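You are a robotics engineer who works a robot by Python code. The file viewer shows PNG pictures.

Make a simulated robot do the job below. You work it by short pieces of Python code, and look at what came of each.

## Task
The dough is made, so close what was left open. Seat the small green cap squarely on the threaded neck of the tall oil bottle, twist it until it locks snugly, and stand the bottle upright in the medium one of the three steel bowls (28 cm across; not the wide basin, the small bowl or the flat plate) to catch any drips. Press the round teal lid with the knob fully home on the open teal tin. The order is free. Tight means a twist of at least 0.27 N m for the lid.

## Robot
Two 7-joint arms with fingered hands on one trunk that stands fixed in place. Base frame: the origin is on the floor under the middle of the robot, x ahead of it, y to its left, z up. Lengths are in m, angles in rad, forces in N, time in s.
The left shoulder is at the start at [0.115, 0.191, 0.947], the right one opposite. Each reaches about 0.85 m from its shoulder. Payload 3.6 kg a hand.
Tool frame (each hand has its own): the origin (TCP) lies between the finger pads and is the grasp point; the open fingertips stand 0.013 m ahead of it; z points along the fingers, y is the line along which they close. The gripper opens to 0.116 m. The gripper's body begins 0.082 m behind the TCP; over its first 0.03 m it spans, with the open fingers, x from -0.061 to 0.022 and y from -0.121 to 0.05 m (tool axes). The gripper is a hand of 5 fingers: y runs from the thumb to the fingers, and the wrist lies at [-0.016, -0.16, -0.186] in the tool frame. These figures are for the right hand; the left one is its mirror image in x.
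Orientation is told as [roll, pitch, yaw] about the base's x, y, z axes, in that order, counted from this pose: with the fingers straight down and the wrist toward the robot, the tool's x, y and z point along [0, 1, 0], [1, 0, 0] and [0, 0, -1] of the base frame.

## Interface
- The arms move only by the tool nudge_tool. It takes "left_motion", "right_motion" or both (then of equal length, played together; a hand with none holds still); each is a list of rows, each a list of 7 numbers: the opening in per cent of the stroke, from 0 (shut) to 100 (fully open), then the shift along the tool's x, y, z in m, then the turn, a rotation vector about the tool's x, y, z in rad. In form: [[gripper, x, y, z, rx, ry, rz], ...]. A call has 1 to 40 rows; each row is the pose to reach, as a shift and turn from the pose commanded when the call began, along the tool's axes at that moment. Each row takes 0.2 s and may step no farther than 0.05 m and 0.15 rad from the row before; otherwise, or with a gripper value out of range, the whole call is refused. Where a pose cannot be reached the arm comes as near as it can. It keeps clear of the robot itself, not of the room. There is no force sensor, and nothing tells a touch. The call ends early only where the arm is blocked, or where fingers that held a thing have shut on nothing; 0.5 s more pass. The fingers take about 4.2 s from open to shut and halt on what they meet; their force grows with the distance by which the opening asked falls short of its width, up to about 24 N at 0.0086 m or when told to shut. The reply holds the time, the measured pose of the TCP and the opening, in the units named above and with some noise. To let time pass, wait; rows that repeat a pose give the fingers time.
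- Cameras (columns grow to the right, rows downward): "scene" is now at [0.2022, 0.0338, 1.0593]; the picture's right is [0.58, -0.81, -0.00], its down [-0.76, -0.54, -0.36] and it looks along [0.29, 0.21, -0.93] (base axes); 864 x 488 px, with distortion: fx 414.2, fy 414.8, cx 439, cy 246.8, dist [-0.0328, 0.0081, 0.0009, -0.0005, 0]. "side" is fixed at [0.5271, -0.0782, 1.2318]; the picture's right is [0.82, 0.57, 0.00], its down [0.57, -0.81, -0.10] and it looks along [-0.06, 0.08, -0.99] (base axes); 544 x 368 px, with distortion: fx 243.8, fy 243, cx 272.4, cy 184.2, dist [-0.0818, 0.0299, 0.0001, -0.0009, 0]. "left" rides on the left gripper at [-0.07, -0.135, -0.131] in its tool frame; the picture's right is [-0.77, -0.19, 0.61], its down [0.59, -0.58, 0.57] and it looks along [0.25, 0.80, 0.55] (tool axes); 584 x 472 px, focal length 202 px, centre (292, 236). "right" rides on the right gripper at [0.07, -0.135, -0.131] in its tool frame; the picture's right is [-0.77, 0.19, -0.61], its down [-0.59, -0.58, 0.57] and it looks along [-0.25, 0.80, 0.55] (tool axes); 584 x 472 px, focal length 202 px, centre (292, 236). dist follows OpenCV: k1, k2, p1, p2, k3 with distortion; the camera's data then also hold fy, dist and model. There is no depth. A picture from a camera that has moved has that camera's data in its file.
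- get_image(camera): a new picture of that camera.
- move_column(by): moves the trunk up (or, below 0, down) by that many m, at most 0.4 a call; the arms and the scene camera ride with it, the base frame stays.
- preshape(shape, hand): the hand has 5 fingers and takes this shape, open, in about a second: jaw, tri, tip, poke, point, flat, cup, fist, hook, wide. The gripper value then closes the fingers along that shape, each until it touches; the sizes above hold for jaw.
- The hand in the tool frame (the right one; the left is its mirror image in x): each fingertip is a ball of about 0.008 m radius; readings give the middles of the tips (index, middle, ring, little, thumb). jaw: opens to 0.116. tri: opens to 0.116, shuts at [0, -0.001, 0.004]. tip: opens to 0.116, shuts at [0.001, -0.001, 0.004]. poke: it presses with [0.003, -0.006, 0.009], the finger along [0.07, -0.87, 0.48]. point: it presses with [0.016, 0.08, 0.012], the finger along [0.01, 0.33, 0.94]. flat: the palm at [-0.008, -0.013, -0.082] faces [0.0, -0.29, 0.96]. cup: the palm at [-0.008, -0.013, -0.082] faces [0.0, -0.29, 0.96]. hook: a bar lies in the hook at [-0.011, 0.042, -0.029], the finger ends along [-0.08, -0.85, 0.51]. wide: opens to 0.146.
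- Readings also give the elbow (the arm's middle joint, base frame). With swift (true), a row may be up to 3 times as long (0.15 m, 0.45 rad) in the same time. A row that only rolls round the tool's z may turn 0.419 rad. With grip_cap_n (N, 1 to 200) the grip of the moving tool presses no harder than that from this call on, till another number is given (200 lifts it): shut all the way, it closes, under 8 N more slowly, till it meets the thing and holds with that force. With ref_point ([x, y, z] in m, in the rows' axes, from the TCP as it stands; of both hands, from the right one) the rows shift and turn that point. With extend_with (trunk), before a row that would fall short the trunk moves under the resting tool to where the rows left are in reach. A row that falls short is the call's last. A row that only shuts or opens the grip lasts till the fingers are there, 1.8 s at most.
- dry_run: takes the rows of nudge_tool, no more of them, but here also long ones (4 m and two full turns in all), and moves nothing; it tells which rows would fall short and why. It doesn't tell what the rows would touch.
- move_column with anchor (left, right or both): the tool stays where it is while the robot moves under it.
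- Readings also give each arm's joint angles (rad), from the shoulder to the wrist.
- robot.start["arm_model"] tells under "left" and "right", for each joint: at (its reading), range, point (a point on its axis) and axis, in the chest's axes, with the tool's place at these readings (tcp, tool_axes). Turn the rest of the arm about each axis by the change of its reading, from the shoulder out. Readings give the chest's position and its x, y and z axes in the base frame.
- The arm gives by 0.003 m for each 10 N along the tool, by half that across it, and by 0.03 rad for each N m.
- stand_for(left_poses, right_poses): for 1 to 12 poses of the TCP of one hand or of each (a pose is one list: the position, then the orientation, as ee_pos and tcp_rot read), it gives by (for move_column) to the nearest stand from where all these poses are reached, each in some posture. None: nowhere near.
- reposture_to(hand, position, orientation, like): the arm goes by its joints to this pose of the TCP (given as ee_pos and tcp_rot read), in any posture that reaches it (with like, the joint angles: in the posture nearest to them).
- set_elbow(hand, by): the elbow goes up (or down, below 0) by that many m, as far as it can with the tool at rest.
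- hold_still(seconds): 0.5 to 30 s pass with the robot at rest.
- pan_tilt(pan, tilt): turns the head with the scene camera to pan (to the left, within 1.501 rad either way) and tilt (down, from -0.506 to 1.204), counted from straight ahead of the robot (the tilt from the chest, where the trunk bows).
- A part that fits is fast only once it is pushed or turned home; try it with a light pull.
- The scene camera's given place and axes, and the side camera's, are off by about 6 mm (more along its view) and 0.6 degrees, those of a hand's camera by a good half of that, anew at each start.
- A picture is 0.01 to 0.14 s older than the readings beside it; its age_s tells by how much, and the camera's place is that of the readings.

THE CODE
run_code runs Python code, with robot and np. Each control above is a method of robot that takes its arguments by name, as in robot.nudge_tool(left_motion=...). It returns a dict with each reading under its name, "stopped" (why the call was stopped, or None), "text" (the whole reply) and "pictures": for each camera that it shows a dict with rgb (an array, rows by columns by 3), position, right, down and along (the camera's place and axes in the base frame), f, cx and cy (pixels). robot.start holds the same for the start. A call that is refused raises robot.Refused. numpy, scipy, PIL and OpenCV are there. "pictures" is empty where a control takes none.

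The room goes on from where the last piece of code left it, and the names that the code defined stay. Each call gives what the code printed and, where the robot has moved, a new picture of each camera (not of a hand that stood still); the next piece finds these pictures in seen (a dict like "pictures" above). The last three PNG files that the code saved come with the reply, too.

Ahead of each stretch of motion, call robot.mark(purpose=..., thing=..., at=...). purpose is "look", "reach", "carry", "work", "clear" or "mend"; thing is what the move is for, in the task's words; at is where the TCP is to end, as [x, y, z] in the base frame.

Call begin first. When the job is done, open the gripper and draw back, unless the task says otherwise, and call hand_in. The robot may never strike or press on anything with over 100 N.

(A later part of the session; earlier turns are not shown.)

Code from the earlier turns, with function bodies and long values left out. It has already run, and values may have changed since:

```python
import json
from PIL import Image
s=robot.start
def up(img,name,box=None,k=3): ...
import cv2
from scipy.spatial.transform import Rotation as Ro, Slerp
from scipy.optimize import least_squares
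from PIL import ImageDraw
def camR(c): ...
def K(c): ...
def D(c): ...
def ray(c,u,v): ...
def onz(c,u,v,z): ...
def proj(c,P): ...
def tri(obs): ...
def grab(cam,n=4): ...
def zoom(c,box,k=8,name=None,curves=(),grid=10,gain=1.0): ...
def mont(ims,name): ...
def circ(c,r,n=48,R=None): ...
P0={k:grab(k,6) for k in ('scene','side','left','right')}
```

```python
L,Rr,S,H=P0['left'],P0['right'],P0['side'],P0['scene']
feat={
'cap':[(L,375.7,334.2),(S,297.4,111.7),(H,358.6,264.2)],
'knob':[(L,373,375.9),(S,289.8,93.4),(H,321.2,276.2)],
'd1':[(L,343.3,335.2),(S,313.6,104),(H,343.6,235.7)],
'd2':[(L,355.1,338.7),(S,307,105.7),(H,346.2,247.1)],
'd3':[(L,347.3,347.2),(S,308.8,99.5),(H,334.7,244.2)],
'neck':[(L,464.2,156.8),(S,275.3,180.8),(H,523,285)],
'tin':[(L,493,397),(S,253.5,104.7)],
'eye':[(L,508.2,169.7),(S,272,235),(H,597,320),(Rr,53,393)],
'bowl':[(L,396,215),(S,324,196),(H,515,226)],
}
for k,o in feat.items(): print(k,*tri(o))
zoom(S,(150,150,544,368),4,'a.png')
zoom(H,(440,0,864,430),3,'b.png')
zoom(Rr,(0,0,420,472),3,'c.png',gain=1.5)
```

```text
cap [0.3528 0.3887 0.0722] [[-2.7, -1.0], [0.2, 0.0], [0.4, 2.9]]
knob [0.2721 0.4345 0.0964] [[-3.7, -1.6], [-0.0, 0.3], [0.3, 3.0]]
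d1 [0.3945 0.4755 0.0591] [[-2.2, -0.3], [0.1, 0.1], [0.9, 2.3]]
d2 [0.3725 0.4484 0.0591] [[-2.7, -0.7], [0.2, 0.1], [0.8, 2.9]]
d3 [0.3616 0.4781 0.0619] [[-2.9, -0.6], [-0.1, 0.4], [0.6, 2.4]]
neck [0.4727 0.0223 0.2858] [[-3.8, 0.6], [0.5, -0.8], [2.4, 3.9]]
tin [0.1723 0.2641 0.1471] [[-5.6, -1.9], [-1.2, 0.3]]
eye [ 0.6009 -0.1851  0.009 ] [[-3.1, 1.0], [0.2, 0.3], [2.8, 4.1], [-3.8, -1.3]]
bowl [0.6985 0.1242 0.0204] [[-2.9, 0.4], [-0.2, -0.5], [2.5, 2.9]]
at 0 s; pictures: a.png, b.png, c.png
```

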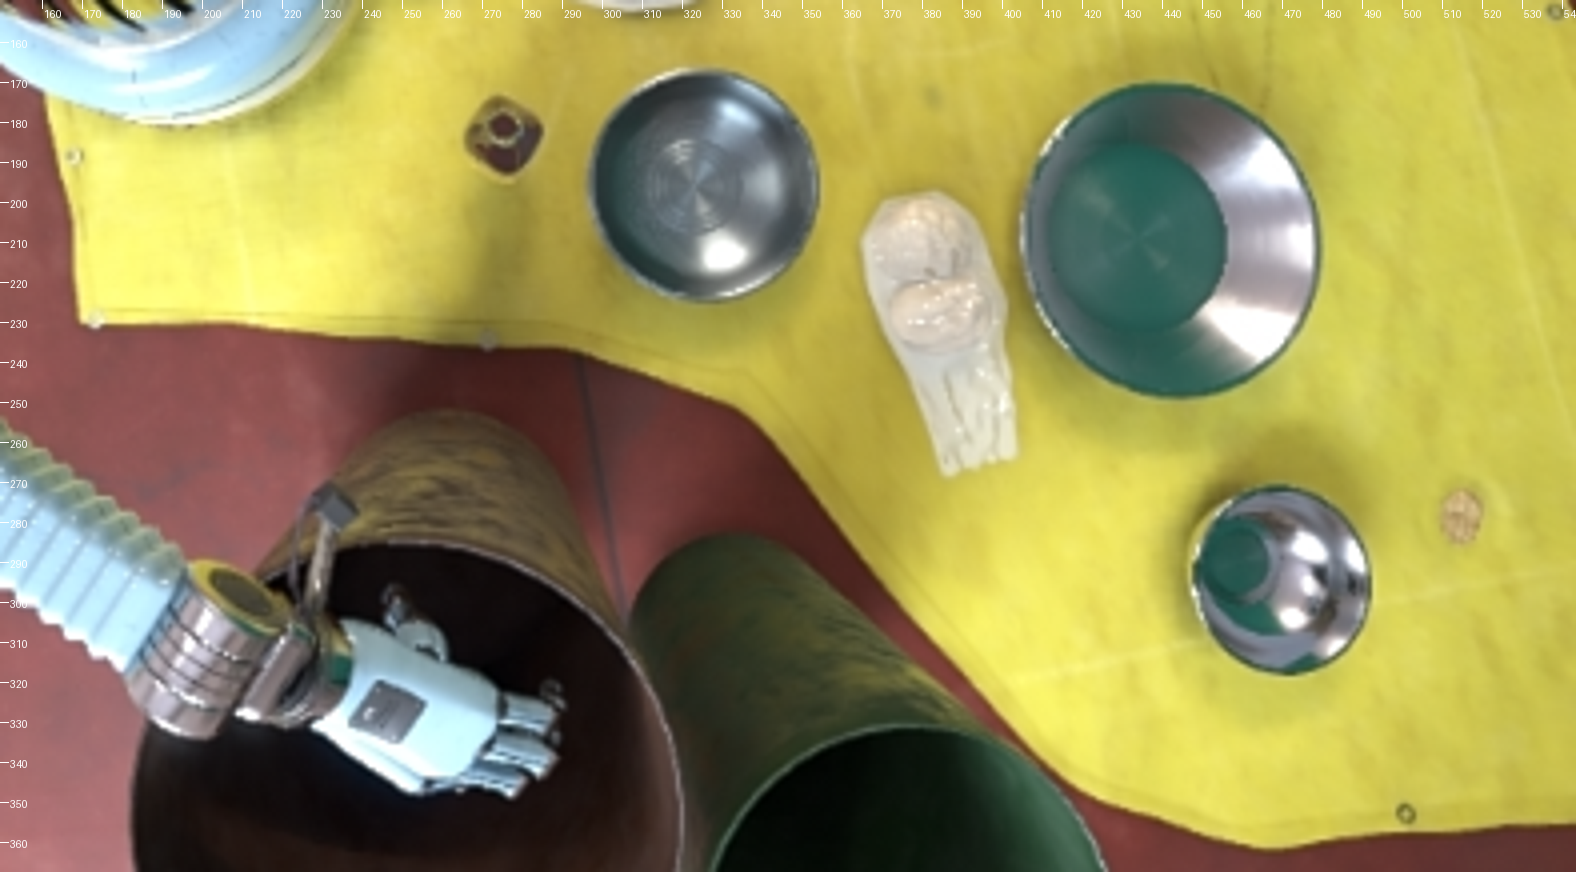

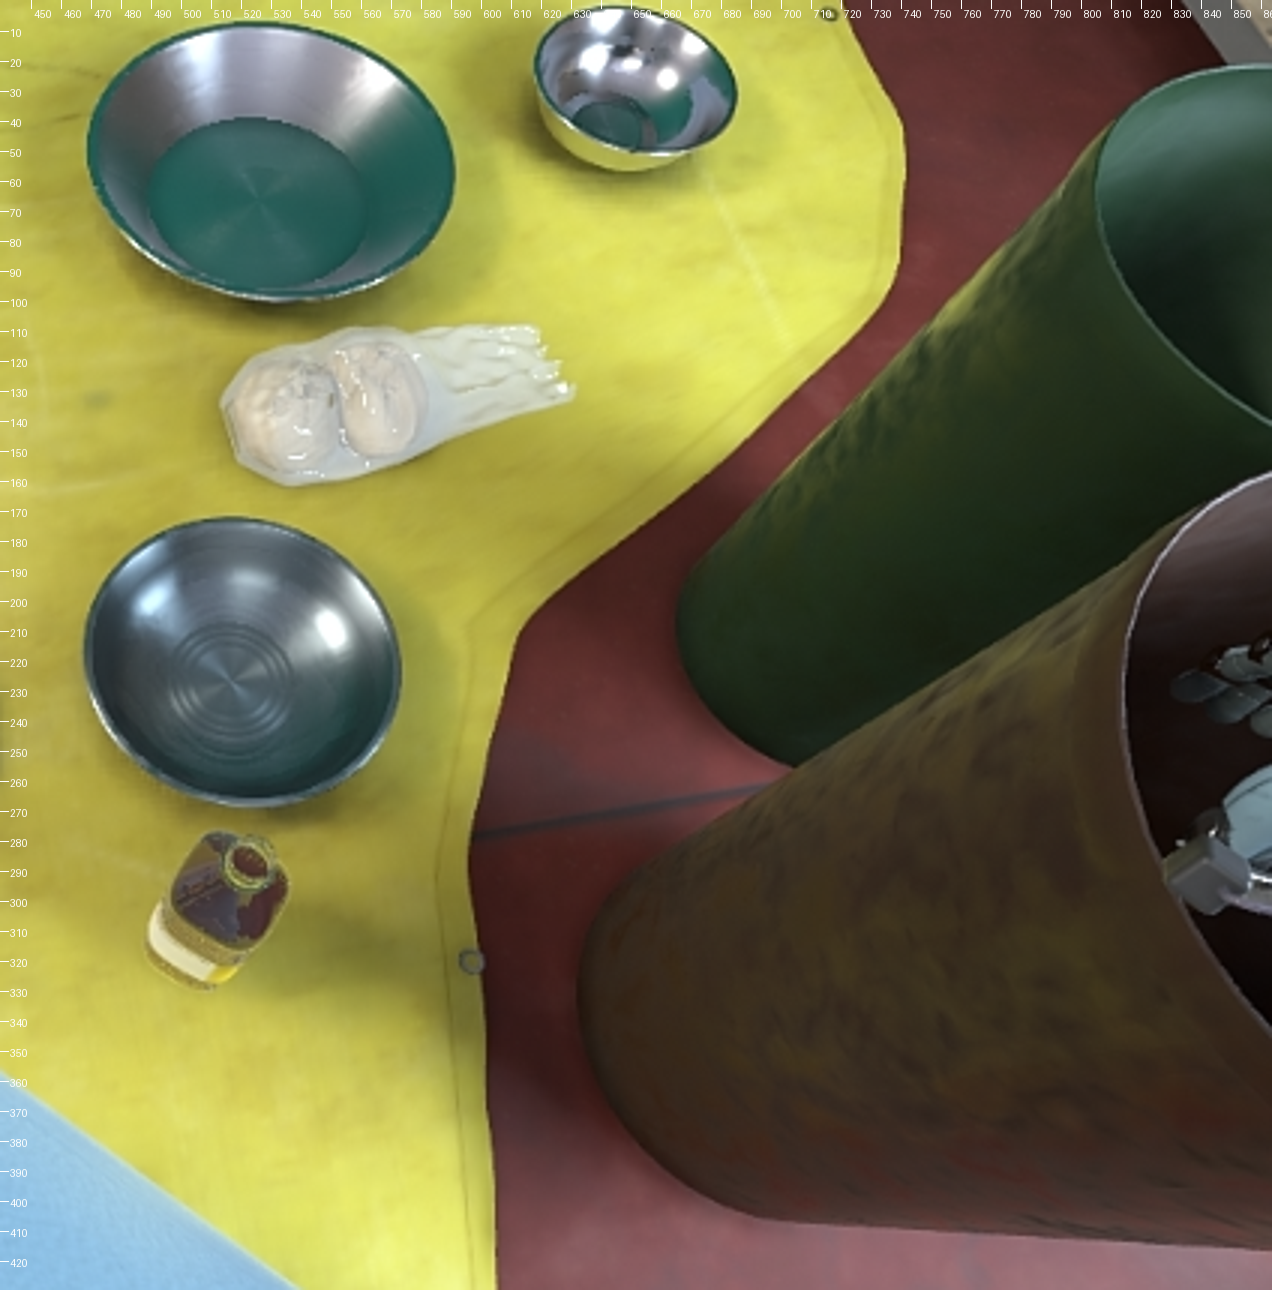

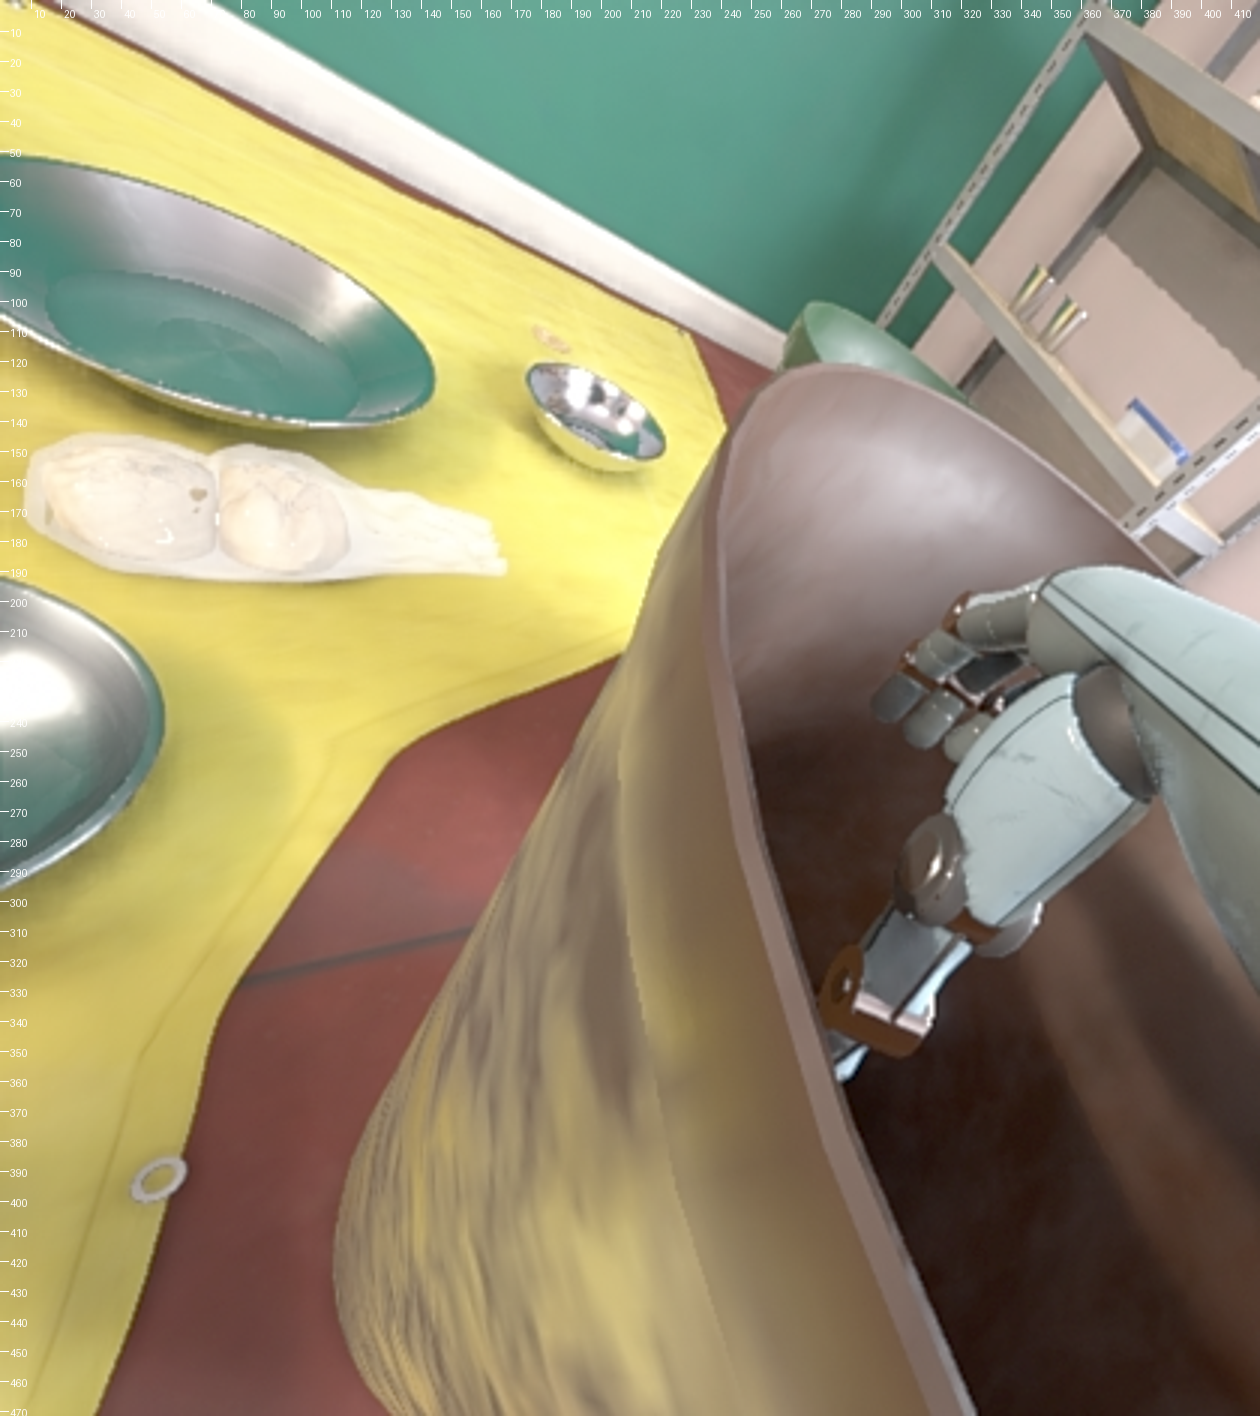

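```python
from scipy.ndimage import map_coordinates, gaussian_filter
OFF={k:np.zeros(6) for k in ('scene','side','left','right')}
def fix(c,name=None,off=None):
    name=name or c['name']; o=OFF[name] if off is None else off
    R=camR(c); R2=Ro.from_rotvec(o[3:]).as_matrix()@R
    d=dict(c); d['position']=np.array(c['position'])+R.T@o[:3]; d['right'],d['down'],d['along']=R2; return d
for k in P0: P0[k]['name']=k
def rays(c,uv):
    p=cv2.undistortPoints(np.array(uv,float).reshape(-1,1,2),K(c),D(c))[:,0]
    d=np.c_[p,np.ones(len(p))]@camR(c); return d/np.linalg.norm(d,axis=1)[:,None]
def circ_res(c,uv,q):
    uv=np.array(uv,float)
    p=proj(c,circ(q[:3],q[3],240)); 
    i=np.argmin(((uv[:,None]-p[None])**2).sum(2),1)
    t=p[(i+1)%240]-p[i-1]; t/=np.linalg.norm(t,axis=1)[:,None]
    e=uv-p[i]; return e[:,0]*t[:,1]-e[:,1]*t[:,0]
def snap(c,uv,w=2.5,n=60,keep=None):
    # fit ellipse to the rough points, refine on the colour gradient
    (x,y),(a,b),ang=cv2.fitEllipse(np.array(uv,np.float32)); th=np.radians(ang)
    t=np.linspace(0,2*np.pi,n,endpoint=False); M=np.array([[np.cos(th),-np.sin(th)],[np.sin(th),np.cos(th)]])
    p=np.c_[a/2*np.cos(t),b/2*np.sin(t)]@M.T+[x,y]; nn=np.c_[b*np.cos(t),a*np.sin(t)]@M.T; nn/=np.linalg.norm(nn,axis=1)[:,None]
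    return refine(c,p,nn,w,keep)
def refine(c,p,nn,w,keep=None,th=6):
    img=c['rgb'].astype(float); s=np.arange(-w,w+.01,.1); out=[]
    for pi,ni in zip(p,nn):
        if keep and not keep(*pi): continue
        if not(3<pi[0]<img.shape[1]-4 and 3<pi[1]<img.shape[0]-4): continue
        def samp(ss):
            q=pi+ss[:,None]*ni; return np.stack([map_coordinates(img[...,j],[q[:,1],q[:,0]],order=1) for j in range(3)],1)
        g=np.linalg.norm(samp(s+.75)-samp(s-.75),axis=1); j=np.argmax(g)
        if 0<j<len(s)-1 and g[j]>th: out.append(pi+s[j]*ni)
    return np.array(out)
PTS={
'cap':[(L,375.7,334.2),(S,297.4,111.7),(H,358.6,264.2)],
'knob':[(L,372.8,375.7),(S,289.8,93.4),(H,321.2,276.2)],
'd1':feat['d1'],'d2':feat['d2'],'d3':feat['d3'],
'neck':feat['neck'],
'eye':[(L,508.2,169.7),(S,271.6,234.5),(H,596.8,320),(Rr,52.5,392.5)],
'bowlc':[(L,396,215),(S,323.6,195.7),(H,516.5,227)],
'basinc':[(S,433.8,209.2),(H,526,66),(Rr,76,115.5)],
'eye2':[(S,501,352.8),(H,716,4.2),(Rr,226.5,110)],
}
CIR={
'tin':([.172,.264,.147,.05],[(L,np.array([(470,354.3),(486,356.5),(503,363),(520,374.5),(534,391),(543,410),(542.5,428),(533,440),(517,444),(497,440.5),(476,429),(459,412),(448,392),(446,376),(453,361)])),(S,snap(S,[(253.5,94.4),(261,97.5),(264.5,104),(261,112),(253,115),(245,111.5),(242.5,105),(245.5,97.5)],1.2,24))]),
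'board':([.33,.49,.055,.15],[(L,snap(L,[(350,313),(380,324),(400,349),(411.5,390),(405,425),(388,448),(360,457),(330,444),(308,412),(301,378),(316,329)],keep=lambda u,v:u>328 or v>400)),(S,snap(S,[(304,64.5),(324,72),(333,92),(324,111),(304,119),(284,111),(275,92),(283,73)],1.5,keep=lambda u,v:u<322 and v>70)),(H,snap(H,[(330,203.5),(355,213),(372,250),(364,277),(349,294),(300,207),(275,222),(263,242)],2,keep=lambda u,v:u>335 and v<290))]),
'bowl':([.70,.124,.08,.14],[(L,snap(L,[(355,217),(364,197),(385,182),(410,177),(432,183),(439,197),(428,220),(405,235),(383,239),(362,233)],2)),(S,snap(S,[(326,166),(346,174),(354.5,195),(347,215),(326,225),(305,216),(297,196),(304,175)],1.5)),(H,snap(H,[(516,171.5),(555,186),(573,224),(556,258),(525,268.5),(487,256),(467.5,217),(482,184)],1.5))]),
'drum':([.66,-.42,.57,.19],[(S,np.array([(248,284.5),(270,287),(290,297),(305,313),(316,336),(319.5,355),(182,355),(184,340)])),(H,np.array([(863,157),(840,170),(822,194),(813,225),(816,260),(828,290),(845,322),(863,344)]))]),
'basin':([1.15,.4,.1,.2],[(S,snap(S,[(440,170),(468,183),(480,210),(470,237),(443,248.5),(415,238),(404.5,210),(414,182)],1.5)),(H,snap(H,[(525,7),(570,20),(591.5,58),(575,87),(535,100),(490,86),(468.5,52),(485,19)],1.5)),(Rr,snap(Rr,[(5,51),(50,60),(100,82),(135,108),(144.5,127),(130,140),(100,142),(50,130),(5,108)],2))]),
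}
SOL={}
def BA(extra=None,verbose=True):
    cams=list(OFF); pn=list(PTS); cn=list(CIR)
    x0=np.concatenate([OFF[k] for k in cams]+[SOL.get(k,tri(PTS[k])[0]) for k in pn]+[SOL.get(k,CIR[k][0]) for k in cn])
    def un(x):
        o={k:x[6*i:6*i+6] for i,k in enumerate(cams)}; j=6*len(cams); s={}
        for k in pn: s[k]=x[j:j+3]; j+=3
        for k in cn: s[k]=x[j:j+4]; j+=4
        return o,s
    def res(x,det=False):
        o,s=un(x); r=[]; cache={}; dd={}
        def F(c):
            if id(c) not in cache: cache[id(c)]=fix(c,off=o[c['name']])
            return cache[id(c)]
        for k in cams:
            sg=np.array([.004,.004,.007,.007,.007,.007])*(1 if k in('scene','side') else .6); r.append(o[k]/sg)
        for k in pn:
            e=np.concatenate([proj(F(c),s[k])[0]-[u,v] for c,u,v in PTS[k]]); dd[k]=e.round(1); r.append(e/.5)
        for k in cn:
            es=[circ_res(F(c),uv,s[k]) for c,uv in CIR[k][1]]; dd[k]=[round(float(np.sqrt((e**2).mean())),2) for e in es]
            r+= [e/(.5 if k!='drum' else 2)*min(1,np.sqrt(8/len(e))) for e in es]
        r.append([(s['eye'][2]-.003)/.002,(s['eye2'][2]-.003)/.002])
        if extra: r.append(extra(F,s))
        return dd if det else np.concatenate(r)
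    so=least_squares(res,x0,loss='soft_l1',x_scale=.01,diff_step=None,max_nfev=30)
    o,s=un(so.x); OFF.update(o); SOL.update(s); dd=res(so.x,True)
    sd=un(np.sqrt(np.diag(np.linalg.pinv(so.jac.T@so.jac))))
    if verbose:
        for k in cams: print(k,o[k],'+-',sd[0][k])
        for k in s: print(k,s[k],'+-',sd[1][k],dd[k])
BA()
def toolR(rot):
    return Ro.from_euler('xyz',rot).as_matrix()@np.array([[0,1,0],[1,0,0],[0,0,-1.]])
def tips(st,h): return np.array(st[h+'_fingertips'])@toolR(st[h+'_tcp_rot']).T+st[h+'_ee_pos']
st=robot.start
mont([zoom(fix(L),(230,180,350,380),5,curves=[(tips(st,'left'),'red')]),zoom(fix(H),(270,160,345,225),8,curves=[(tips(st,'left'),'red')]),zoom(fix(S),(250,20,320,80),8,curves=[(tips(st,'left'),'red')])],'a.png')
```

```text
scene [ 0.0015  0.0029 -0.0032  0.0127 -0.0014 -0.0025] +- [0.0035 0.0033 0.004  0.0034 0.0034 0.0033]
side [0.0025 0.0009 0.0051 0.0004 0.0071 0.002 ] +- [0.0039 0.0036 0.0053 0.0034 0.0039 0.0034]
left [ 0.0012  0.0025  0.0022  0.0038 -0.0007 -0.0012] +- [0.0024 0.0032 0.0032 0.0041 0.0031 0.0032]
right [-0.001   0.0005 -0.0023  0.0081  0.0049  0.0001] +- [0.0025 0.0022 0.0035 0.005  0.0049 0.003 ]
cap [0.3477 0.386  0.063 ] +- [0.0038 0.0034 0.0066] [ 0.3 -0.1  0.3  0.  -0.3 -0.1]
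knob [0.2665 0.4317 0.0881] +- [0.0037 0.0037 0.0071] [-0.1 -0.1  0.   0.2 -0.1  0.1]
d1 [0.3879 0.4708 0.0549] +- [0.004  0.0039 0.0067] [ 0.4  0.  -0.  -0.2  0.  -0.4]
d2 [0.3667 0.445  0.0521] +- [0.0039 0.0037 0.0067] [-0.  -0.1  0.2 -0.1 -0.   0.1]
d3 [0.3553 0.4735 0.0564] +- [0.004 0.004 0.007] [ 0.   0.  -0.2  0.2 -0.1 -0.2]
neck [0.4689 0.0193 0.2788] +- [0.0034 0.0026 0.0035] [ 0.   0.1  0.3 -0.9  0.3  0.1]
eye [ 0.5941 -0.1876  0.004 ] +- [0.0038 0.0029 0.0022] [ 0.4  0.3  0.3  0.2 -0.  -0.  -0.  -0.1]
bowlc [0.6926 0.1178 0.0111] +- [0.0048 0.003  0.0057] [ 0.2  0.1 -0.4  0.1 -0.1 -0.4]
basinc [1.2066 0.3924 0.004 ] +- [0.0096 0.0058 0.0088] [ 0.5  0.3  0.4 -0.1 -2.2  0.5]
eye2 [ 1.8388 -0.0124  0.0179] +- [0.027  0.0059 0.0178] [-0.7 -1.3 -0.1 -0.3 16.  39.2]
tin [0.1712 0.2635 0.1426 0.0518] +- [0.0034 0.0026 0.0055 0.0006] [0.27, 0.22]
board [0.3079 0.5027 0.046  0.1486] +- [0.0037 0.0037 0.0058 0.0013] [0.24, 0.17, 0.21]
bowl [0.6955 0.1183 0.0629 0.1397] +- [0.0042 0.0028 0.0041 0.0009] [0.43, 0.6, 0.51]
drum [ 0.6953 -0.4157  0.5807  0.1773] +- [0.0064 0.007  0.0067 0.0037] [0.83, 0.64]
basin [1.2054 0.3935 0.0672 0.1927] +- [0.008  0.0048 0.0065 0.0016] [0.69, 0.49, 0.67]
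at 0 s; pictures: a.png
```

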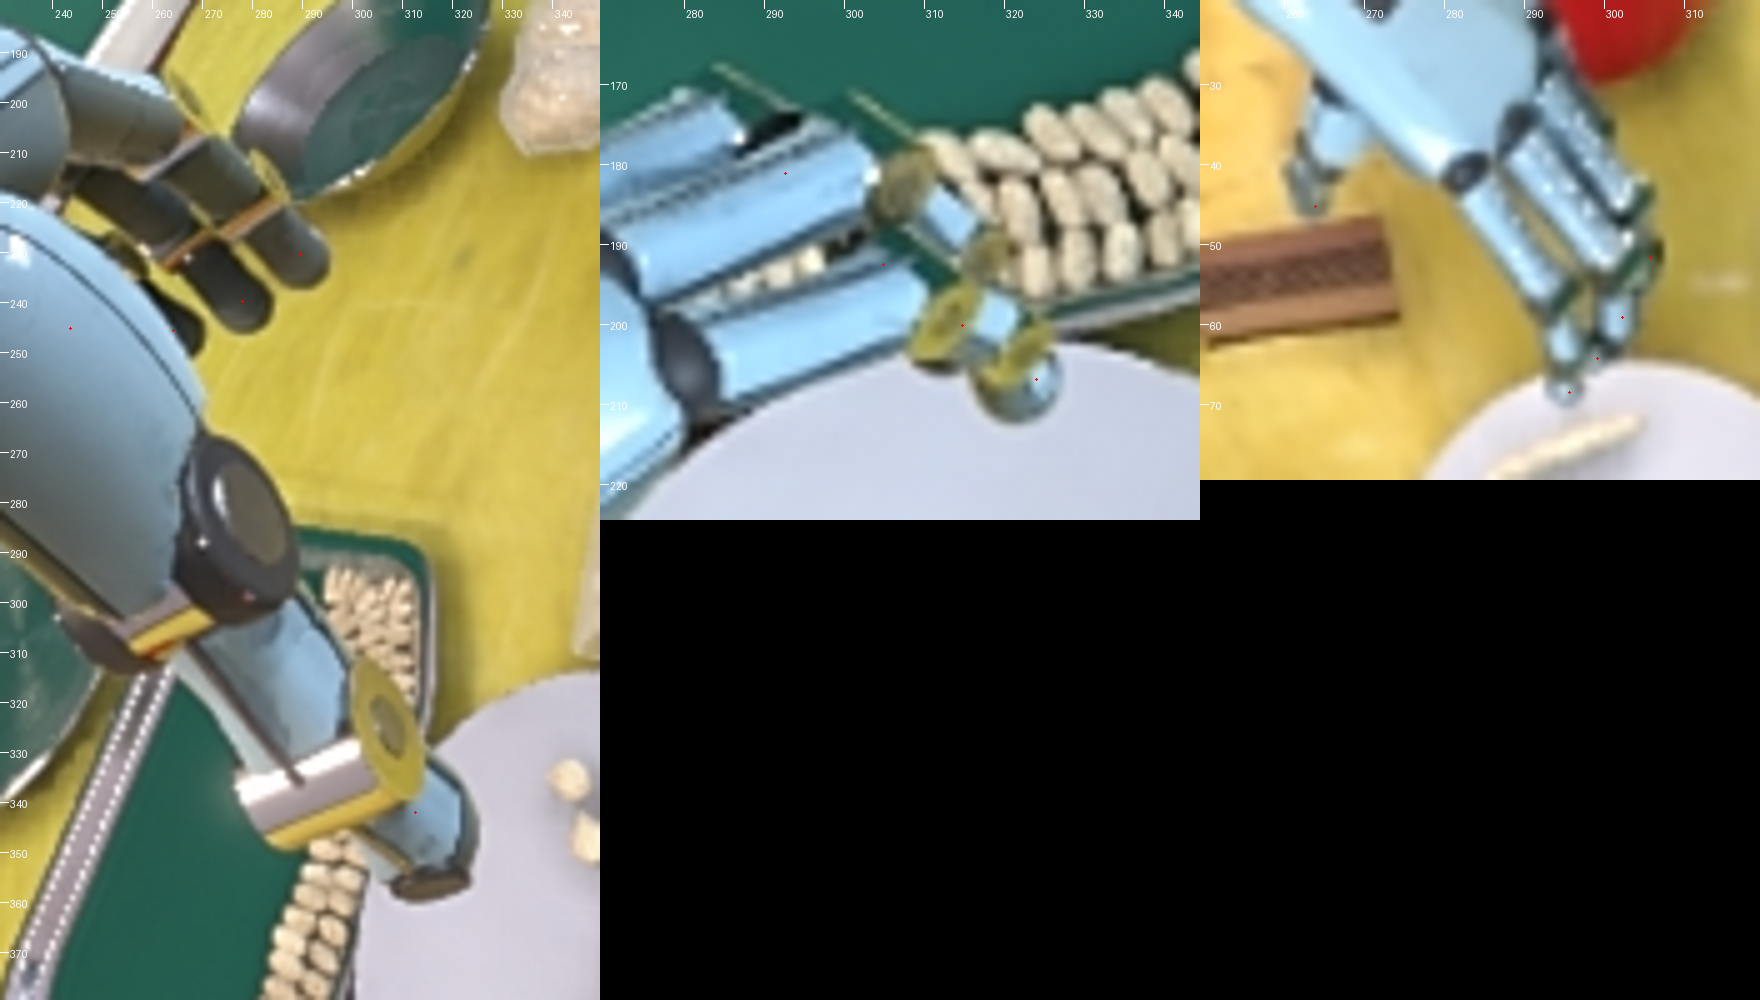

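```python
PTS['eye2']=PTS['eye2'][:2]; PTS['basinc']=PTS['basinc'][:2]; BA()
R0=np.array([[0,1,0],[1,0,0],[0,0,-1.]])
def rotof(R): return Ro.from_matrix(R@R0.T).as_euler('xyz')
def pose(p,R): return [float(x) for x in list(p)+list(rotof(R))]
def Rz(a): return Ro.from_euler('z',a,degrees=True).as_matrix()
def down(yaw): return Rz(yaw)@R0
def sideR(a,yaw=0):
    a=np.radians(a); z=np.array([0,np.cos(a),-np.sin(a)]); x=np.array([0,np.sin(a),np.cos(a)]); return Rz(yaw)@np.c_[x,np.cross(z,x),z]
def sf(**k):
    r=robot.stand_for(**k); return r['text']
for yaw in (-90,-45,0,45,90):
    print('cap',yaw,sf(left_poses=[pose([.348,.386,.06],down(yaw))]))
    print('lid',yaw,sf(left_poses=[pose([.2665,.432,.08],down(yaw))]))
    print('tin',yaw,sf(left_poses=[pose([.171,.2635,.15],down(yaw))]))
for a in (0,20,30,40,50,60):
    print('hold',a,sf(right_poses=[pose([.469,.019,.18],sideR(a))]))
    print('bowl',a,sf(right_poses=[pose([.695,.118,.185],sideR(a))]))
print(sf(left_poses=[pose([.695,.118,.28],down(0))]))
```

```text
scene [ 0.0027  0.0024 -0.0056  0.0096 -0.0026 -0.0025] +- [0.0033 0.003  0.0038 0.0031 0.0031 0.003 ]
side [ 0.0018 -0.0006 -0.0003  0.0041  0.0036  0.0023] +- [0.0035 0.0035 0.0045 0.0032 0.0035 0.003 ]
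left [ 0.0003  0.001   0.0032  0.0018  0.0015 -0.0012] +- [0.0021 0.0023 0.0033 0.0033 0.0031 0.003 ]
right [ 0.0002 -0.0003 -0.0017  0.0021  0.0003 -0.0007] +- [0.0022 0.0022 0.0033 0.0035 0.0034 0.003 ]
cap [0.3519 0.3869 0.0626] +- [0.0036 0.0031 0.0064] [ 0.3 -0.1  0.4  0.  -0.3 -0.1]
knob [0.2703 0.4327 0.0877] +- [0.0035 0.0034 0.0069] [-0.1 -0.1  0.1  0.2 -0.1  0.2]
d1 [0.3923 0.472  0.0547] +- [0.0038 0.0036 0.0064] [ 0.4  0.   0.  -0.2 -0.  -0.3]
d2 [0.371  0.4462 0.0518] +- [0.0037 0.0035 0.0065] [-0.  -0.1  0.2 -0.1 -0.   0.2]
d3 [0.3596 0.4748 0.056 ] +- [0.0037 0.0037 0.0067] [ 0.   0.  -0.2  0.2 -0.1 -0.1]
neck [0.4728 0.0188 0.2793] +- [0.0032 0.0023 0.0031] [ 0.1  0.1  0.4 -0.8  0.2  0.1]
eye [ 0.5998 -0.1887  0.0035] +- [0.0033 0.0026 0.002 ] [ 0.2  0.2  0.4  0.2  0.1 -0.2 -0.   0.1]
bowlc [0.6983 0.1178 0.0109] +- [0.0044 0.0027 0.0054] [ 0.2  0.1 -0.4  0.1 -0.1 -0.4]
basinc [1.2112 0.3932 0.0077] +- [0.0091 0.0051 0.0092] [ 0.1 -0.1  0.   0. ]
eye2 [ 1.8783 -0.0151  0.0027] +- [0.0095 0.0051 0.002 ] [-0.1 -0.1  0.1 -0.2]
tin [0.1746 0.2639 0.1424 0.0519] +- [0.0032 0.0023 0.0051 0.0006] [0.28, 0.22]
board [0.312  0.504  0.0456 0.1492] +- [0.0034 0.0034 0.0054 0.0012] [0.24, 0.16, 0.21]
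bowl [0.7012 0.1183 0.0629 0.1404] +- [0.0038 0.0025 0.0037 0.0008] [0.44, 0.59, 0.51]
drum [ 0.6985 -0.4185  0.5828  0.1784] +- [0.0062 0.0067 0.0065 0.0036] [0.77, 0.61]
basin [1.2114 0.3938 0.0716 0.1934] +- [0.0066 0.0043 0.0049 0.0014] [0.62, 0.48, 0.68]
cap -90 by: None
lid -90 by: None
tin -90 by: -0.1
cap -45 by: None
lid -45 by: None
tin -45 by: -0.1
cap 0 by: None
lid 0 by: None
tin 0 by: -0.1
cap 45 by: None
lid 45 by: None
tin 45 by: None
cap 90 by: None
lid 90 by: None
tin 90 by: None
hold 0 by: None
bowl 0 by: None
hold 20 by: None
bowl 20 by: None
hold 30 by: None
bowl 30 by: None
hold 40 by: -0.1
bowl 40 by: None
hold 50 by: -0.1
bowl 50 by: None
hold 60 by: None
bowl 60 by: None
by: -0.1
at 0 s; pictures: scene, side
```

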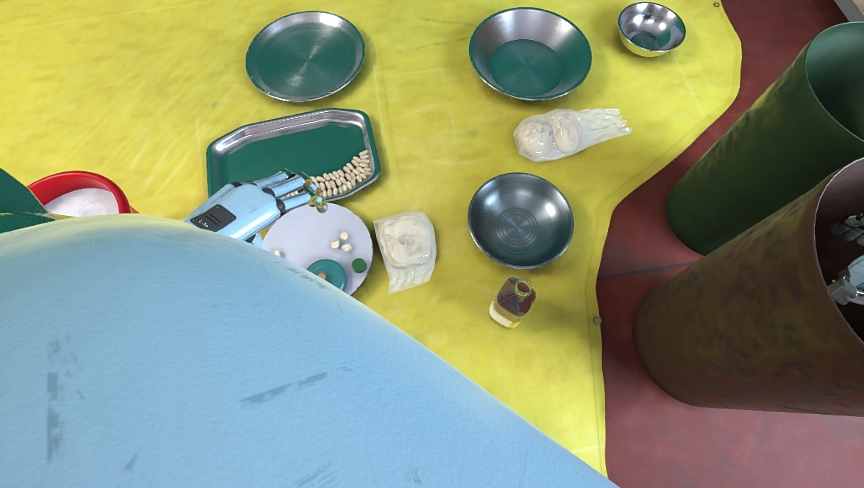

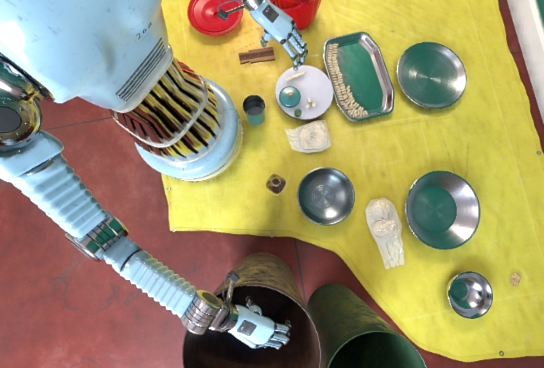

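```python
AM=robot.start['arm_model']
ARM={h:{k:np.array(v,float) for k,v in AM[h].items()} for h in AM}
for h in ARM: ARM[h]['axis']/=np.linalg.norm(ARM[h]['axis'],axis=1)[:,None]
def rod(a,t):
    Kk=np.array([[0,-a[2],a[1]],[a[2],0,-a[0]],[-a[1],a[0],0]]); return np.eye(3)+np.sin(t)*Kk+(1-np.cos(t))*Kk@Kk
def chest(st): return np.array(st['chest position']),np.array(st['chest axes']).T
def fk(h,q,ch):
    A=ARM[h]; R=ch[1].copy(); t=ch[0].copy(); pts=[];ax=[]
    for i in range(7):
        p=A['point'][i]; pts.append(R@p+t); ax.append(R@A['axis'][i])
        Ri=rod(A['axis'][i],q[i]-A['at'][i]); t=t+R@(p-Ri@p); R=R@Ri
    return R@A['tcp']+t,R@A['tool_axes'].T,np.array(pts),np.array(ax)
def ik(h,p,R,ch,q0,it=80,m=.03):
    q=np.array(q0,float); rg=ARM[h]['range']; lo=rg[:,0]+m; hi=rg[:,1]-m
    for _ in range(it):
        P,Rc,pts,ax=fk(h,q,ch); e=np.r_[p-P,.3*Ro.from_matrix(R@Rc.T).as_rotvec()]
        if np.linalg.norm(e)<2e-4: break
        J=np.r_[np.cross(ax,P-pts).T,.3*ax.T]
        dq=J.T@np.linalg.solve(J@J.T+2e-4*np.eye(6),e)
        bl=((q<=lo)&(dq<0))|((q>=hi)&(dq>0))
        if bl.any():
            J[:,bl]=0; dq=J.T@np.linalg.solve(J@J.T+2e-4*np.eye(6),e)
        q=np.clip(q+dq*min(1,.25/max(1e-9,abs(dq).max())),lo,hi)
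    return q,np.linalg.norm(e)
for h in ('left','right'):
    P,R,pts,ax=fk(h,st[h+'_joint angles'],chest(st)); print(P,rotof(R)); print(pts)
CMD={h:(np.array(st[h+'_ee_pos']),toolR([0,0,0])) for h in ('left','right')}
def row(h,p,R,g):
    p0,Rr0=CMD[h]; return [float(g)]+[float(x) for x in np.r_[Rr0.T@(np.array(p)-p0),Ro.from_matrix(Rr0.T@R).as_rotvec()]]
for yaw in (-45,0,45,90):
    print(yaw,robot.dry_run(left_motion=[row('left',[.352,.387,.06],down(yaw),100)])['text'])
    print(yaw,robot.dry_run(left_motion=[row('left',[.27,.433,.08],down(yaw),100)])['text'])
print(robot.dry_run(right_motion=[row('right',[.7,.118,.19],sideR(45),100)])['text'])
```

```text
[0.2584 0.346  0.4931] [-0.0001  0.0008  0.001 ]
[[ 0.1255  0.1249  0.9365]
 [ 0.1138  0.1909  0.9477]
 [ 0.0368  0.2403  0.9278]
 [-0.1306  0.3644  0.8565]
 [-0.0652  0.3758  0.7862]
 [ 0.0984  0.3621  0.6796]
 [ 0.1393  0.3621  0.6427]]
[ 0.6903 -0.3358  0.4921] [-0.     -0.      0.0008]
[[ 0.1255 -0.1243  0.9365]
 [ 0.1368 -0.1914  0.9355]
 [ 0.1596 -0.241   0.8594]
 [ 0.2408 -0.3526  0.6876]
 [ 0.335  -0.3633  0.6682]
 [ 0.5302 -0.3521  0.6785]
 [ 0.571  -0.3521  0.6417]]
-45 left hand would fall short: row 1 (row 1: the arm is stretched; short by 0.16 m and 0.279 rad; no clear posture reaches the last pose from here; with extend_with the robot looks for a place from which the rows are in reach)
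left fingertips at the last pose, as now bent (base frame): [[0.392, 0.335, 0.054], [0.406, 0.348, 0.054], [0.419, 0.361, 0.059], [0.43, 0.372, 0.079], [0.305, 0.435, 0.055]]
-45 left hand would fall short: row 1 (row 1: the arm is stretched; short by 0.152 m and 0.279 rad; no clear posture reaches the last pose from here; with extend_with the robot looks for a place from which the rows are in reach)
left fingertips at the last pose, as now bent (base frame): [[0.31, 0.381, 0.074], [0.324, 0.394, 0.074], [0.337, 0.407, 0.079], [0.348, 0.418, 0.099], [0.223, 0.481, 0.075]]
0 left hand would fall short: row 1 (row 1: the arm is stretched; short by 0.126 m and 0.0 rad; no clear posture reaches the last pose from here; with extend_with the robot looks for a place from which the rows are in reach)
left fingertips at the last pose, as now bent (base frame): [[0.418, 0.379, 0.054], [0.418, 0.398, 0.054], [0.418, 0.416, 0.059], [0.418, 0.432, 0.079], [0.285, 0.388, 0.055]]
0 left hand would fall short: row 1 (row 1: the arm is stretched; short by 0.118 m and 0.0 rad; no clear posture reaches the last pose from here; with extend_with the robot looks for a place from which the rows are in reach)
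left fingertips at the last pose, as now bent (base frame): [[0.336, 0.425, 0.074], [0.336, 0.444, 0.074], [0.336, 0.462, 0.079], [0.336, 0.478, 0.099], [0.203, 0.434, 0.075]]
45 left hand would fall short: row 1 (row 1: the arm is stretched; short by 0.104 m and 0.175 rad; the last pose is in reach with the trunk moved by -0.1 m; with extend_with the robot looks for a place from which the rows are in reach)
left fingertips at the last pose, as now bent (base frame): [[0.405, 0.428, 0.054], [0.392, 0.441, 0.054], [0.379, 0.454, 0.059], [0.368, 0.465, 0.079], [0.305, 0.34, 0.055]]
45 left hand would fall short: row 1 (row 1: the arm is stretched; short by 0.087 m and 0.157 rad; the last pose is in reach with the trunk moved by -0.1 m; with extend_with the robot looks for a place from which the rows are in reach)
left fingertips at the last pose, as now bent (base frame): [[0.323, 0.474, 0.074], [0.31, 0.487, 0.074], [0.297, 0.5, 0.079], [0.286, 0.511, 0.099], [0.223, 0.386, 0.075]]
90 left hand would fall short: row 1 (row 1: the arm is stretched; short by 0.104 m and 0.367 rad; no clear posture reaches the last pose from here; with extend_with the robot looks for a place from which the rows are in reach)
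left fingertips at the last pose, as now bent (base frame): [[0.361, 0.454, 0.054], [0.342, 0.454, 0.054], [0.324, 0.454, 0.059], [0.308, 0.454, 0.079], [0.352, 0.321, 0.055]]
90 left hand would fall short: row 1 (row 1: the arm is stretched; short by 0.078 m and 0.279 rad; the last pose is in reach with the trunk moved by -0.1 m; with extend_with the robot looks for a place from which the rows are in reach)
left fingertips at the last pose, as now bent (base frame): [[0.279, 0.5, 0.074], [0.26, 0.5, 0.074], [0.242, 0.5, 0.079], [0.226, 0.5, 0.099], [0.27, 0.367, 0.075]]
right hand would fall short: row 1 (row 1: the arm is stretched; short by 0.233 m and 0.332 rad; no clear posture reaches the last pose from here; with extend_with the robot looks for a place from which the rows are in reach)
right fingertips at the last pose, as now bent (base frame): [[0.766, 0.128, 0.193], [0.766, 0.114, 0.179], [0.766, 0.098, 0.17], [0.766, 0.073, 0.173], [0.633, 0.121, 0.187]]
at 0 s; pictures: scene, side
```

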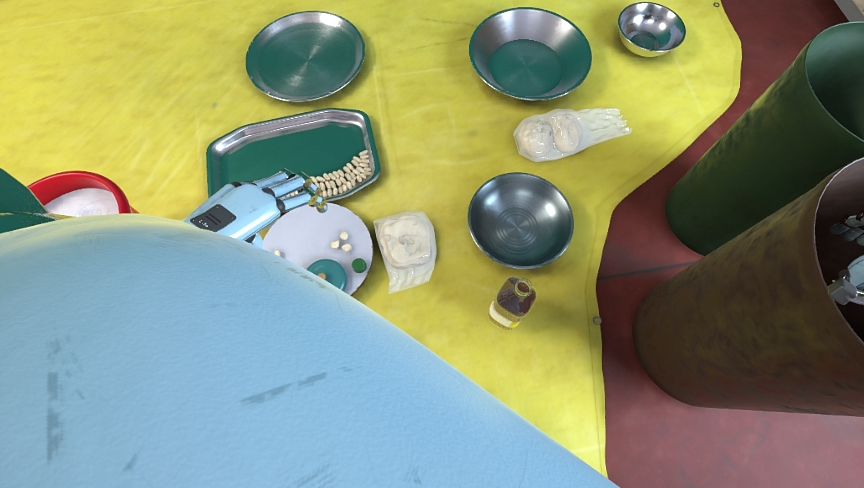

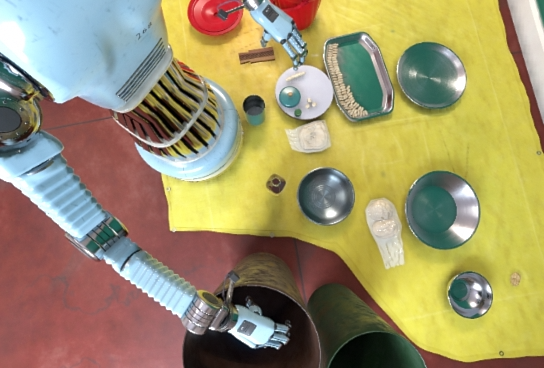

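```python
r=robot.get_image(camera='left'); print(r.keys())
for i in range(3): 
    c=robot.get_image(camera='left')['pictures']['left']; print(c['position'],c['along'])
r=robot.dry_run(left_motion=[[100,0,0,0,0,0,0]],right_motion=[[100,0,0,0,0,0,0]]); print(r.keys(),r['text'])
r=robot.dry_run(left_motion=[[100,0,0,0,0,0,0]],right_motion=[[100,0,0,0,0,0,0]]); print(r['text'])
from scipy.interpolate import PchipInterpolator, CubicSpline
GRIP={'left':100.,'right':100.}
def path(h,wps,n,ease=True):
    # wps: list of (t in 0..1, pos, R, grip); smooth curve from the commanded pose
    p0,Rr0=CMD[h]; T=[0]+[w[0] for w in wps]
    Pp=PchipInterpolator(T,[p0]+[np.array(w[1],float) for w in wps]); G=PchipInterpolator(T,[GRIP[h]]+[w[3] for w in wps])
    RV=PchipInterpolator(T,[np.zeros(3)]+[Ro.from_matrix(Rr0.T@w[2]).as_rotvec() for w in wps])
    t=np.arange(1,n+1)/n
    return [(Pp(x),Rr0@Ro.from_rotvec(RV(x)).as_matrix(),float(np.clip(G(x),0,100))) for x in (t-0.6*np.sin(2*np.pi*t)/(2*np.pi) if ease else t)]
def rows(h,pl): return [row(h,*x) for x in pl]
def steps(rw):
    a=np.array([[0]*7]+rw); R=Ro.from_rotvec(a[:,4:]); return np.linalg.norm(np.diff(a[:,1:4],axis=0),axis=1).max().round(4),(R[:-1].inv()*R[1:]).magnitude().max().round(3)
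def dry(**pl):
    k={h+'_motion':rows(h,p) for h,p in pl.items()}
    print({h:steps(v) for h,v in k.items()}); print(robot.dry_run(**k)['text'])
LOG=[]
def go(left=None,right=None,**kw):
    global st
    pl={h:p for h,p in (('left',left),('right',right)) if p is not None}
    st=robot.nudge_tool(**{h+'_motion':rows(h,p) for h,p in pl.items()},**kw); LOG.append(st)
    print('t',st['time'],'stopped',st['stopped'])
    if st['stopped'] or 'short' in st['text']: print(st['text'])
    for h,p in pl.items():
        CMD[h]=(np.array(p[-1][0]),p[-1][1]); GRIP[h]=p[-1][2]
        print(h,'pos',st[h+'_ee_pos'],'rot',st[h+'_tcp_rot'],'gap',st[h+'_finger_gap'],'err',np.array(st[h+'_ee_pos'])-CMD[h][0],Ro.from_matrix(toolR(st[h+'_tcp_rot'])@CMD[h][1].T).as_rotvec(),'q',st[h+'_joint angles'])
    return st
def handpts(h,p,R):
    g=np.array(np.meshgrid([-.061,-.02,.024],[-.091,0,.085],[-.132,-.06,.013])).reshape(3,-1).T
    g=np.r_[g,[[.09,-.135,-.11],[-.016,-.16,-.14],[-.06,-.16,-.186]]]
    if h=='left': g=g*[-1,1,1]
    return g@R.T+p
def drumclr(P):
    d=SOL['drum']; a=np.linalg.norm(P[:,:2]-d[:2],axis=1)-d[3]; b=np.maximum(0,P[:,2]-d[2]); return np.hypot(a,b).min()
pr=path('right',[(.25,[.688,-.336,.625],down(0),100),(.4,[.64,-.26,.64],sideR(82),100),(.66,[.51,-.125,.59],sideR(55),100),(1,[.473,-.102,.366],sideR(30),100)],24)
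pl=path('left',[(1,[.27,.433,.36],down(55),60)],24)
print([round(drumclr(handpts('right',p,R)),3) for p,R,g in pr])
dry(left=pl,right=pr)
```

```text
dict_keys(['stopped', 'text', 'taken', 'pictures'])
[0.1241 0.2745 0.6255] [ 0.7955  0.2465 -0.5536]
[0.1241 0.2745 0.6255] [ 0.7955  0.2465 -0.5536]
[0.1241 0.2745 0.6255] [ 0.7955  0.2465 -0.5536]
dict_keys(['stopped', 'text', 'every row is in reach', 'left fingertips at the last pose, as now bent (base frame)', 'right fingertips at the last pose, as now bent (base frame)', 'pictures']) every row is in reach
left fingertips at the last pose, as now bent (base frame): [[0.326, 0.336, 0.489], [0.326, 0.355, 0.489], [0.326, 0.373, 0.494], [0.326, 0.389, 0.514], [0.193, 0.346, 0.49]]
right fingertips at the last pose, as now bent (base frame): [[0.757, -0.327, 0.488], [0.757, -0.346, 0.488], [0.757, -0.364, 0.493], [0.757, -0.38, 0.513], [0.624, -0.336, 0.489]]
every row is in reach
left fingertips at the last pose, as now bent (base frame): [[0.326, 0.336, 0.489], [0.326, 0.355, 0.489], [0.326, 0.373, 0.494], [0.326, 0.389, 0.514], [0.193, 0.346, 0.49]]
right fingertips at the last pose, as now bent (base frame): [[0.757, -0.327, 0.488], [0.757, -0.346, 0.488], [0.757, -0.364, 0.493], [0.757, -0.38, 0.513], [0.624, -0.336, 0.489]]
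[np.float64(0.034), np.float64(0.034), np.float64(0.034), np.float64(0.034), np.float64(0.033), np.float64(0.033), np.float64(0.036), np.float64(0.043), np.float64(0.04), np.float64(0.042), np.float64(0.04), np.float64(0.02), np.float64(0.042), np.float64(0.058), np.float64(0.061), np.float64(0.039), np.float64(0.033), np.float64(0.037), np.float64(0.04), np.float64(0.042), np.float64(0.043), np.float64(0.043), np.float64(0.043), np.float64(0.043)]
{'left_motion': (np.float64(0.0107), np.float64(0.064)), 'right_motion': (np.float64(0.0585), np.float64(0.135))}
every row is in reach
left fingertips at the last pose, as now bent (base frame): [[0.315, 0.482, 0.354], [0.3, 0.493, 0.354], [0.285, 0.504, 0.359], [0.272, 0.513, 0.379], [0.232, 0.379, 0.355]]
right fingertips at the last pose, as now bent (base frame): [[0.539, -0.093, 0.371], [0.539, -0.103, 0.355], [0.539, -0.116, 0.341], [0.539, -0.141, 0.338], [0.406, -0.099, 0.364]]
at 0 s; pictures: scene, side
```

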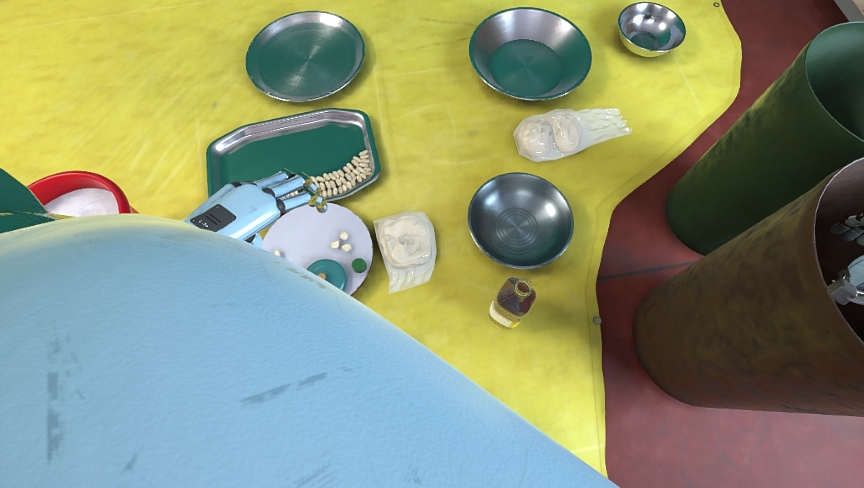

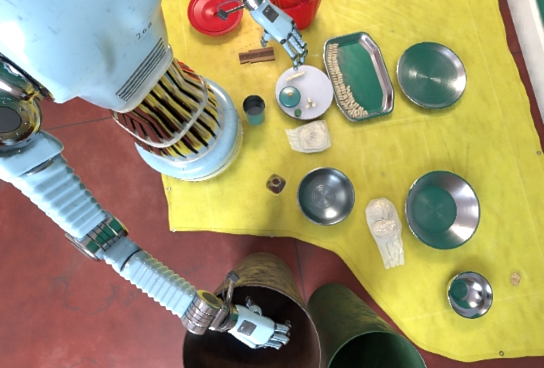

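```python
def sync(h,R=None):
    # the commanded pose, from dry runs (nothing moves)
    ft=np.array(st[h+'_fingertips']); key=h+' fingertips at the last pose, as now bent (base frame)'
    A=[];B=[]; rng=np.random.default_rng(0)
    for d in np.r_[np.eye(3),-np.eye(3)]*.15+rng.normal(0,.005,(6,3)):
        A.append(ft+d); B.append(robot.dry_run(**{h+'_motion':[[GRIP[h]]+d.tolist()+[0,0,0]]})[key])
    A=np.concatenate(A);B=np.concatenate(B); Rf=Ro.align_vectors(B-B.mean(0),A-A.mean(0))[0].as_matrix()
    p=B.mean(0)-Rf@A.mean(0); print('sync',h,p,rotof(Rf),'change',p-CMD[h][0],Ro.from_matrix(Rf@CMD[h][1].T).as_rotvec()); CMD[h]=(p,Rf)
sync('left');sync('right')
pr=path('right',[(.25,[.688,-.336,.63],down(0),100),(.4,[.63,-.25,.655],sideR(82),100),(.63,[.50,-.115,.605],sideR(58),100),(1,[.473,-.102,.366],sideR(30),100)],28)
pl=path('left',[(1,[.27,.433,.36],down(55),55)],28)
print(min(drumclr(handpts('right',p,R)) for p,R,g in pr)); dry(left=pl,right=pr)
robot.mark(purpose='reach',thing='oil bottle (right hand, out of the drum first) and teal lid (left hand)',at=[.473,-.102,.366])
go(left=pl,right=pr)
def shots(cams=('scene','side','left','right'),n=4):
    o={k:grab(k,n) for k in cams}
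    for k in o: o[k]['name']=k; o[k]['st']=st; o[k]['cmd']=dict(CMD)
    return o
P1=shots(); print(st['text'])
```

```text
sync left [0.2596 0.3457 0.4938] [-0.0001  0.0012 -0.0012] change [ 0.0001  0.0008 -0.0008] [-0.0001  0.0012 -0.0012]
sync right [ 0.691  -0.3367  0.4927] [-0.0003 -0.0002 -0.0002] change [-0.0003 -0.0003 -0.0006] [-0.0003 -0.0002 -0.0002]
0.03161855893492123
{'left_motion': (np.float64(0.0091), np.float64(0.055)), 'right_motion': (np.float64(0.059), np.float64(0.116))}
every row is in reach
left fingertips at the last pose, as now bent (base frame): [[0.315, 0.482, 0.355], [0.3, 0.493, 0.355], [0.285, 0.503, 0.36], [0.272, 0.512, 0.38], [0.232, 0.378, 0.356]]
right fingertips at the last pose, as now bent (base frame): [[0.539, -0.093, 0.372], [0.539, -0.102, 0.355], [0.539, -0.116, 0.342], [0.539, -0.141, 0.338], [0.406, -0.098, 0.364]]
Traceback (most recent call last):
  File "code8", line 15, in <module>
    go(left=pl,right=pr)
    ~~^^^^^^^^^^^^^^^^^^
  File "code7", line 26, in go
    st=robot.nudge_tool(**{h+'_motion':rows(h,p) for h,p in pl.items()},**kw); LOG.append(st)
Refused: row 14 steps farther than a row can; nothing moved
at 0 s; pictures: scene, side
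```

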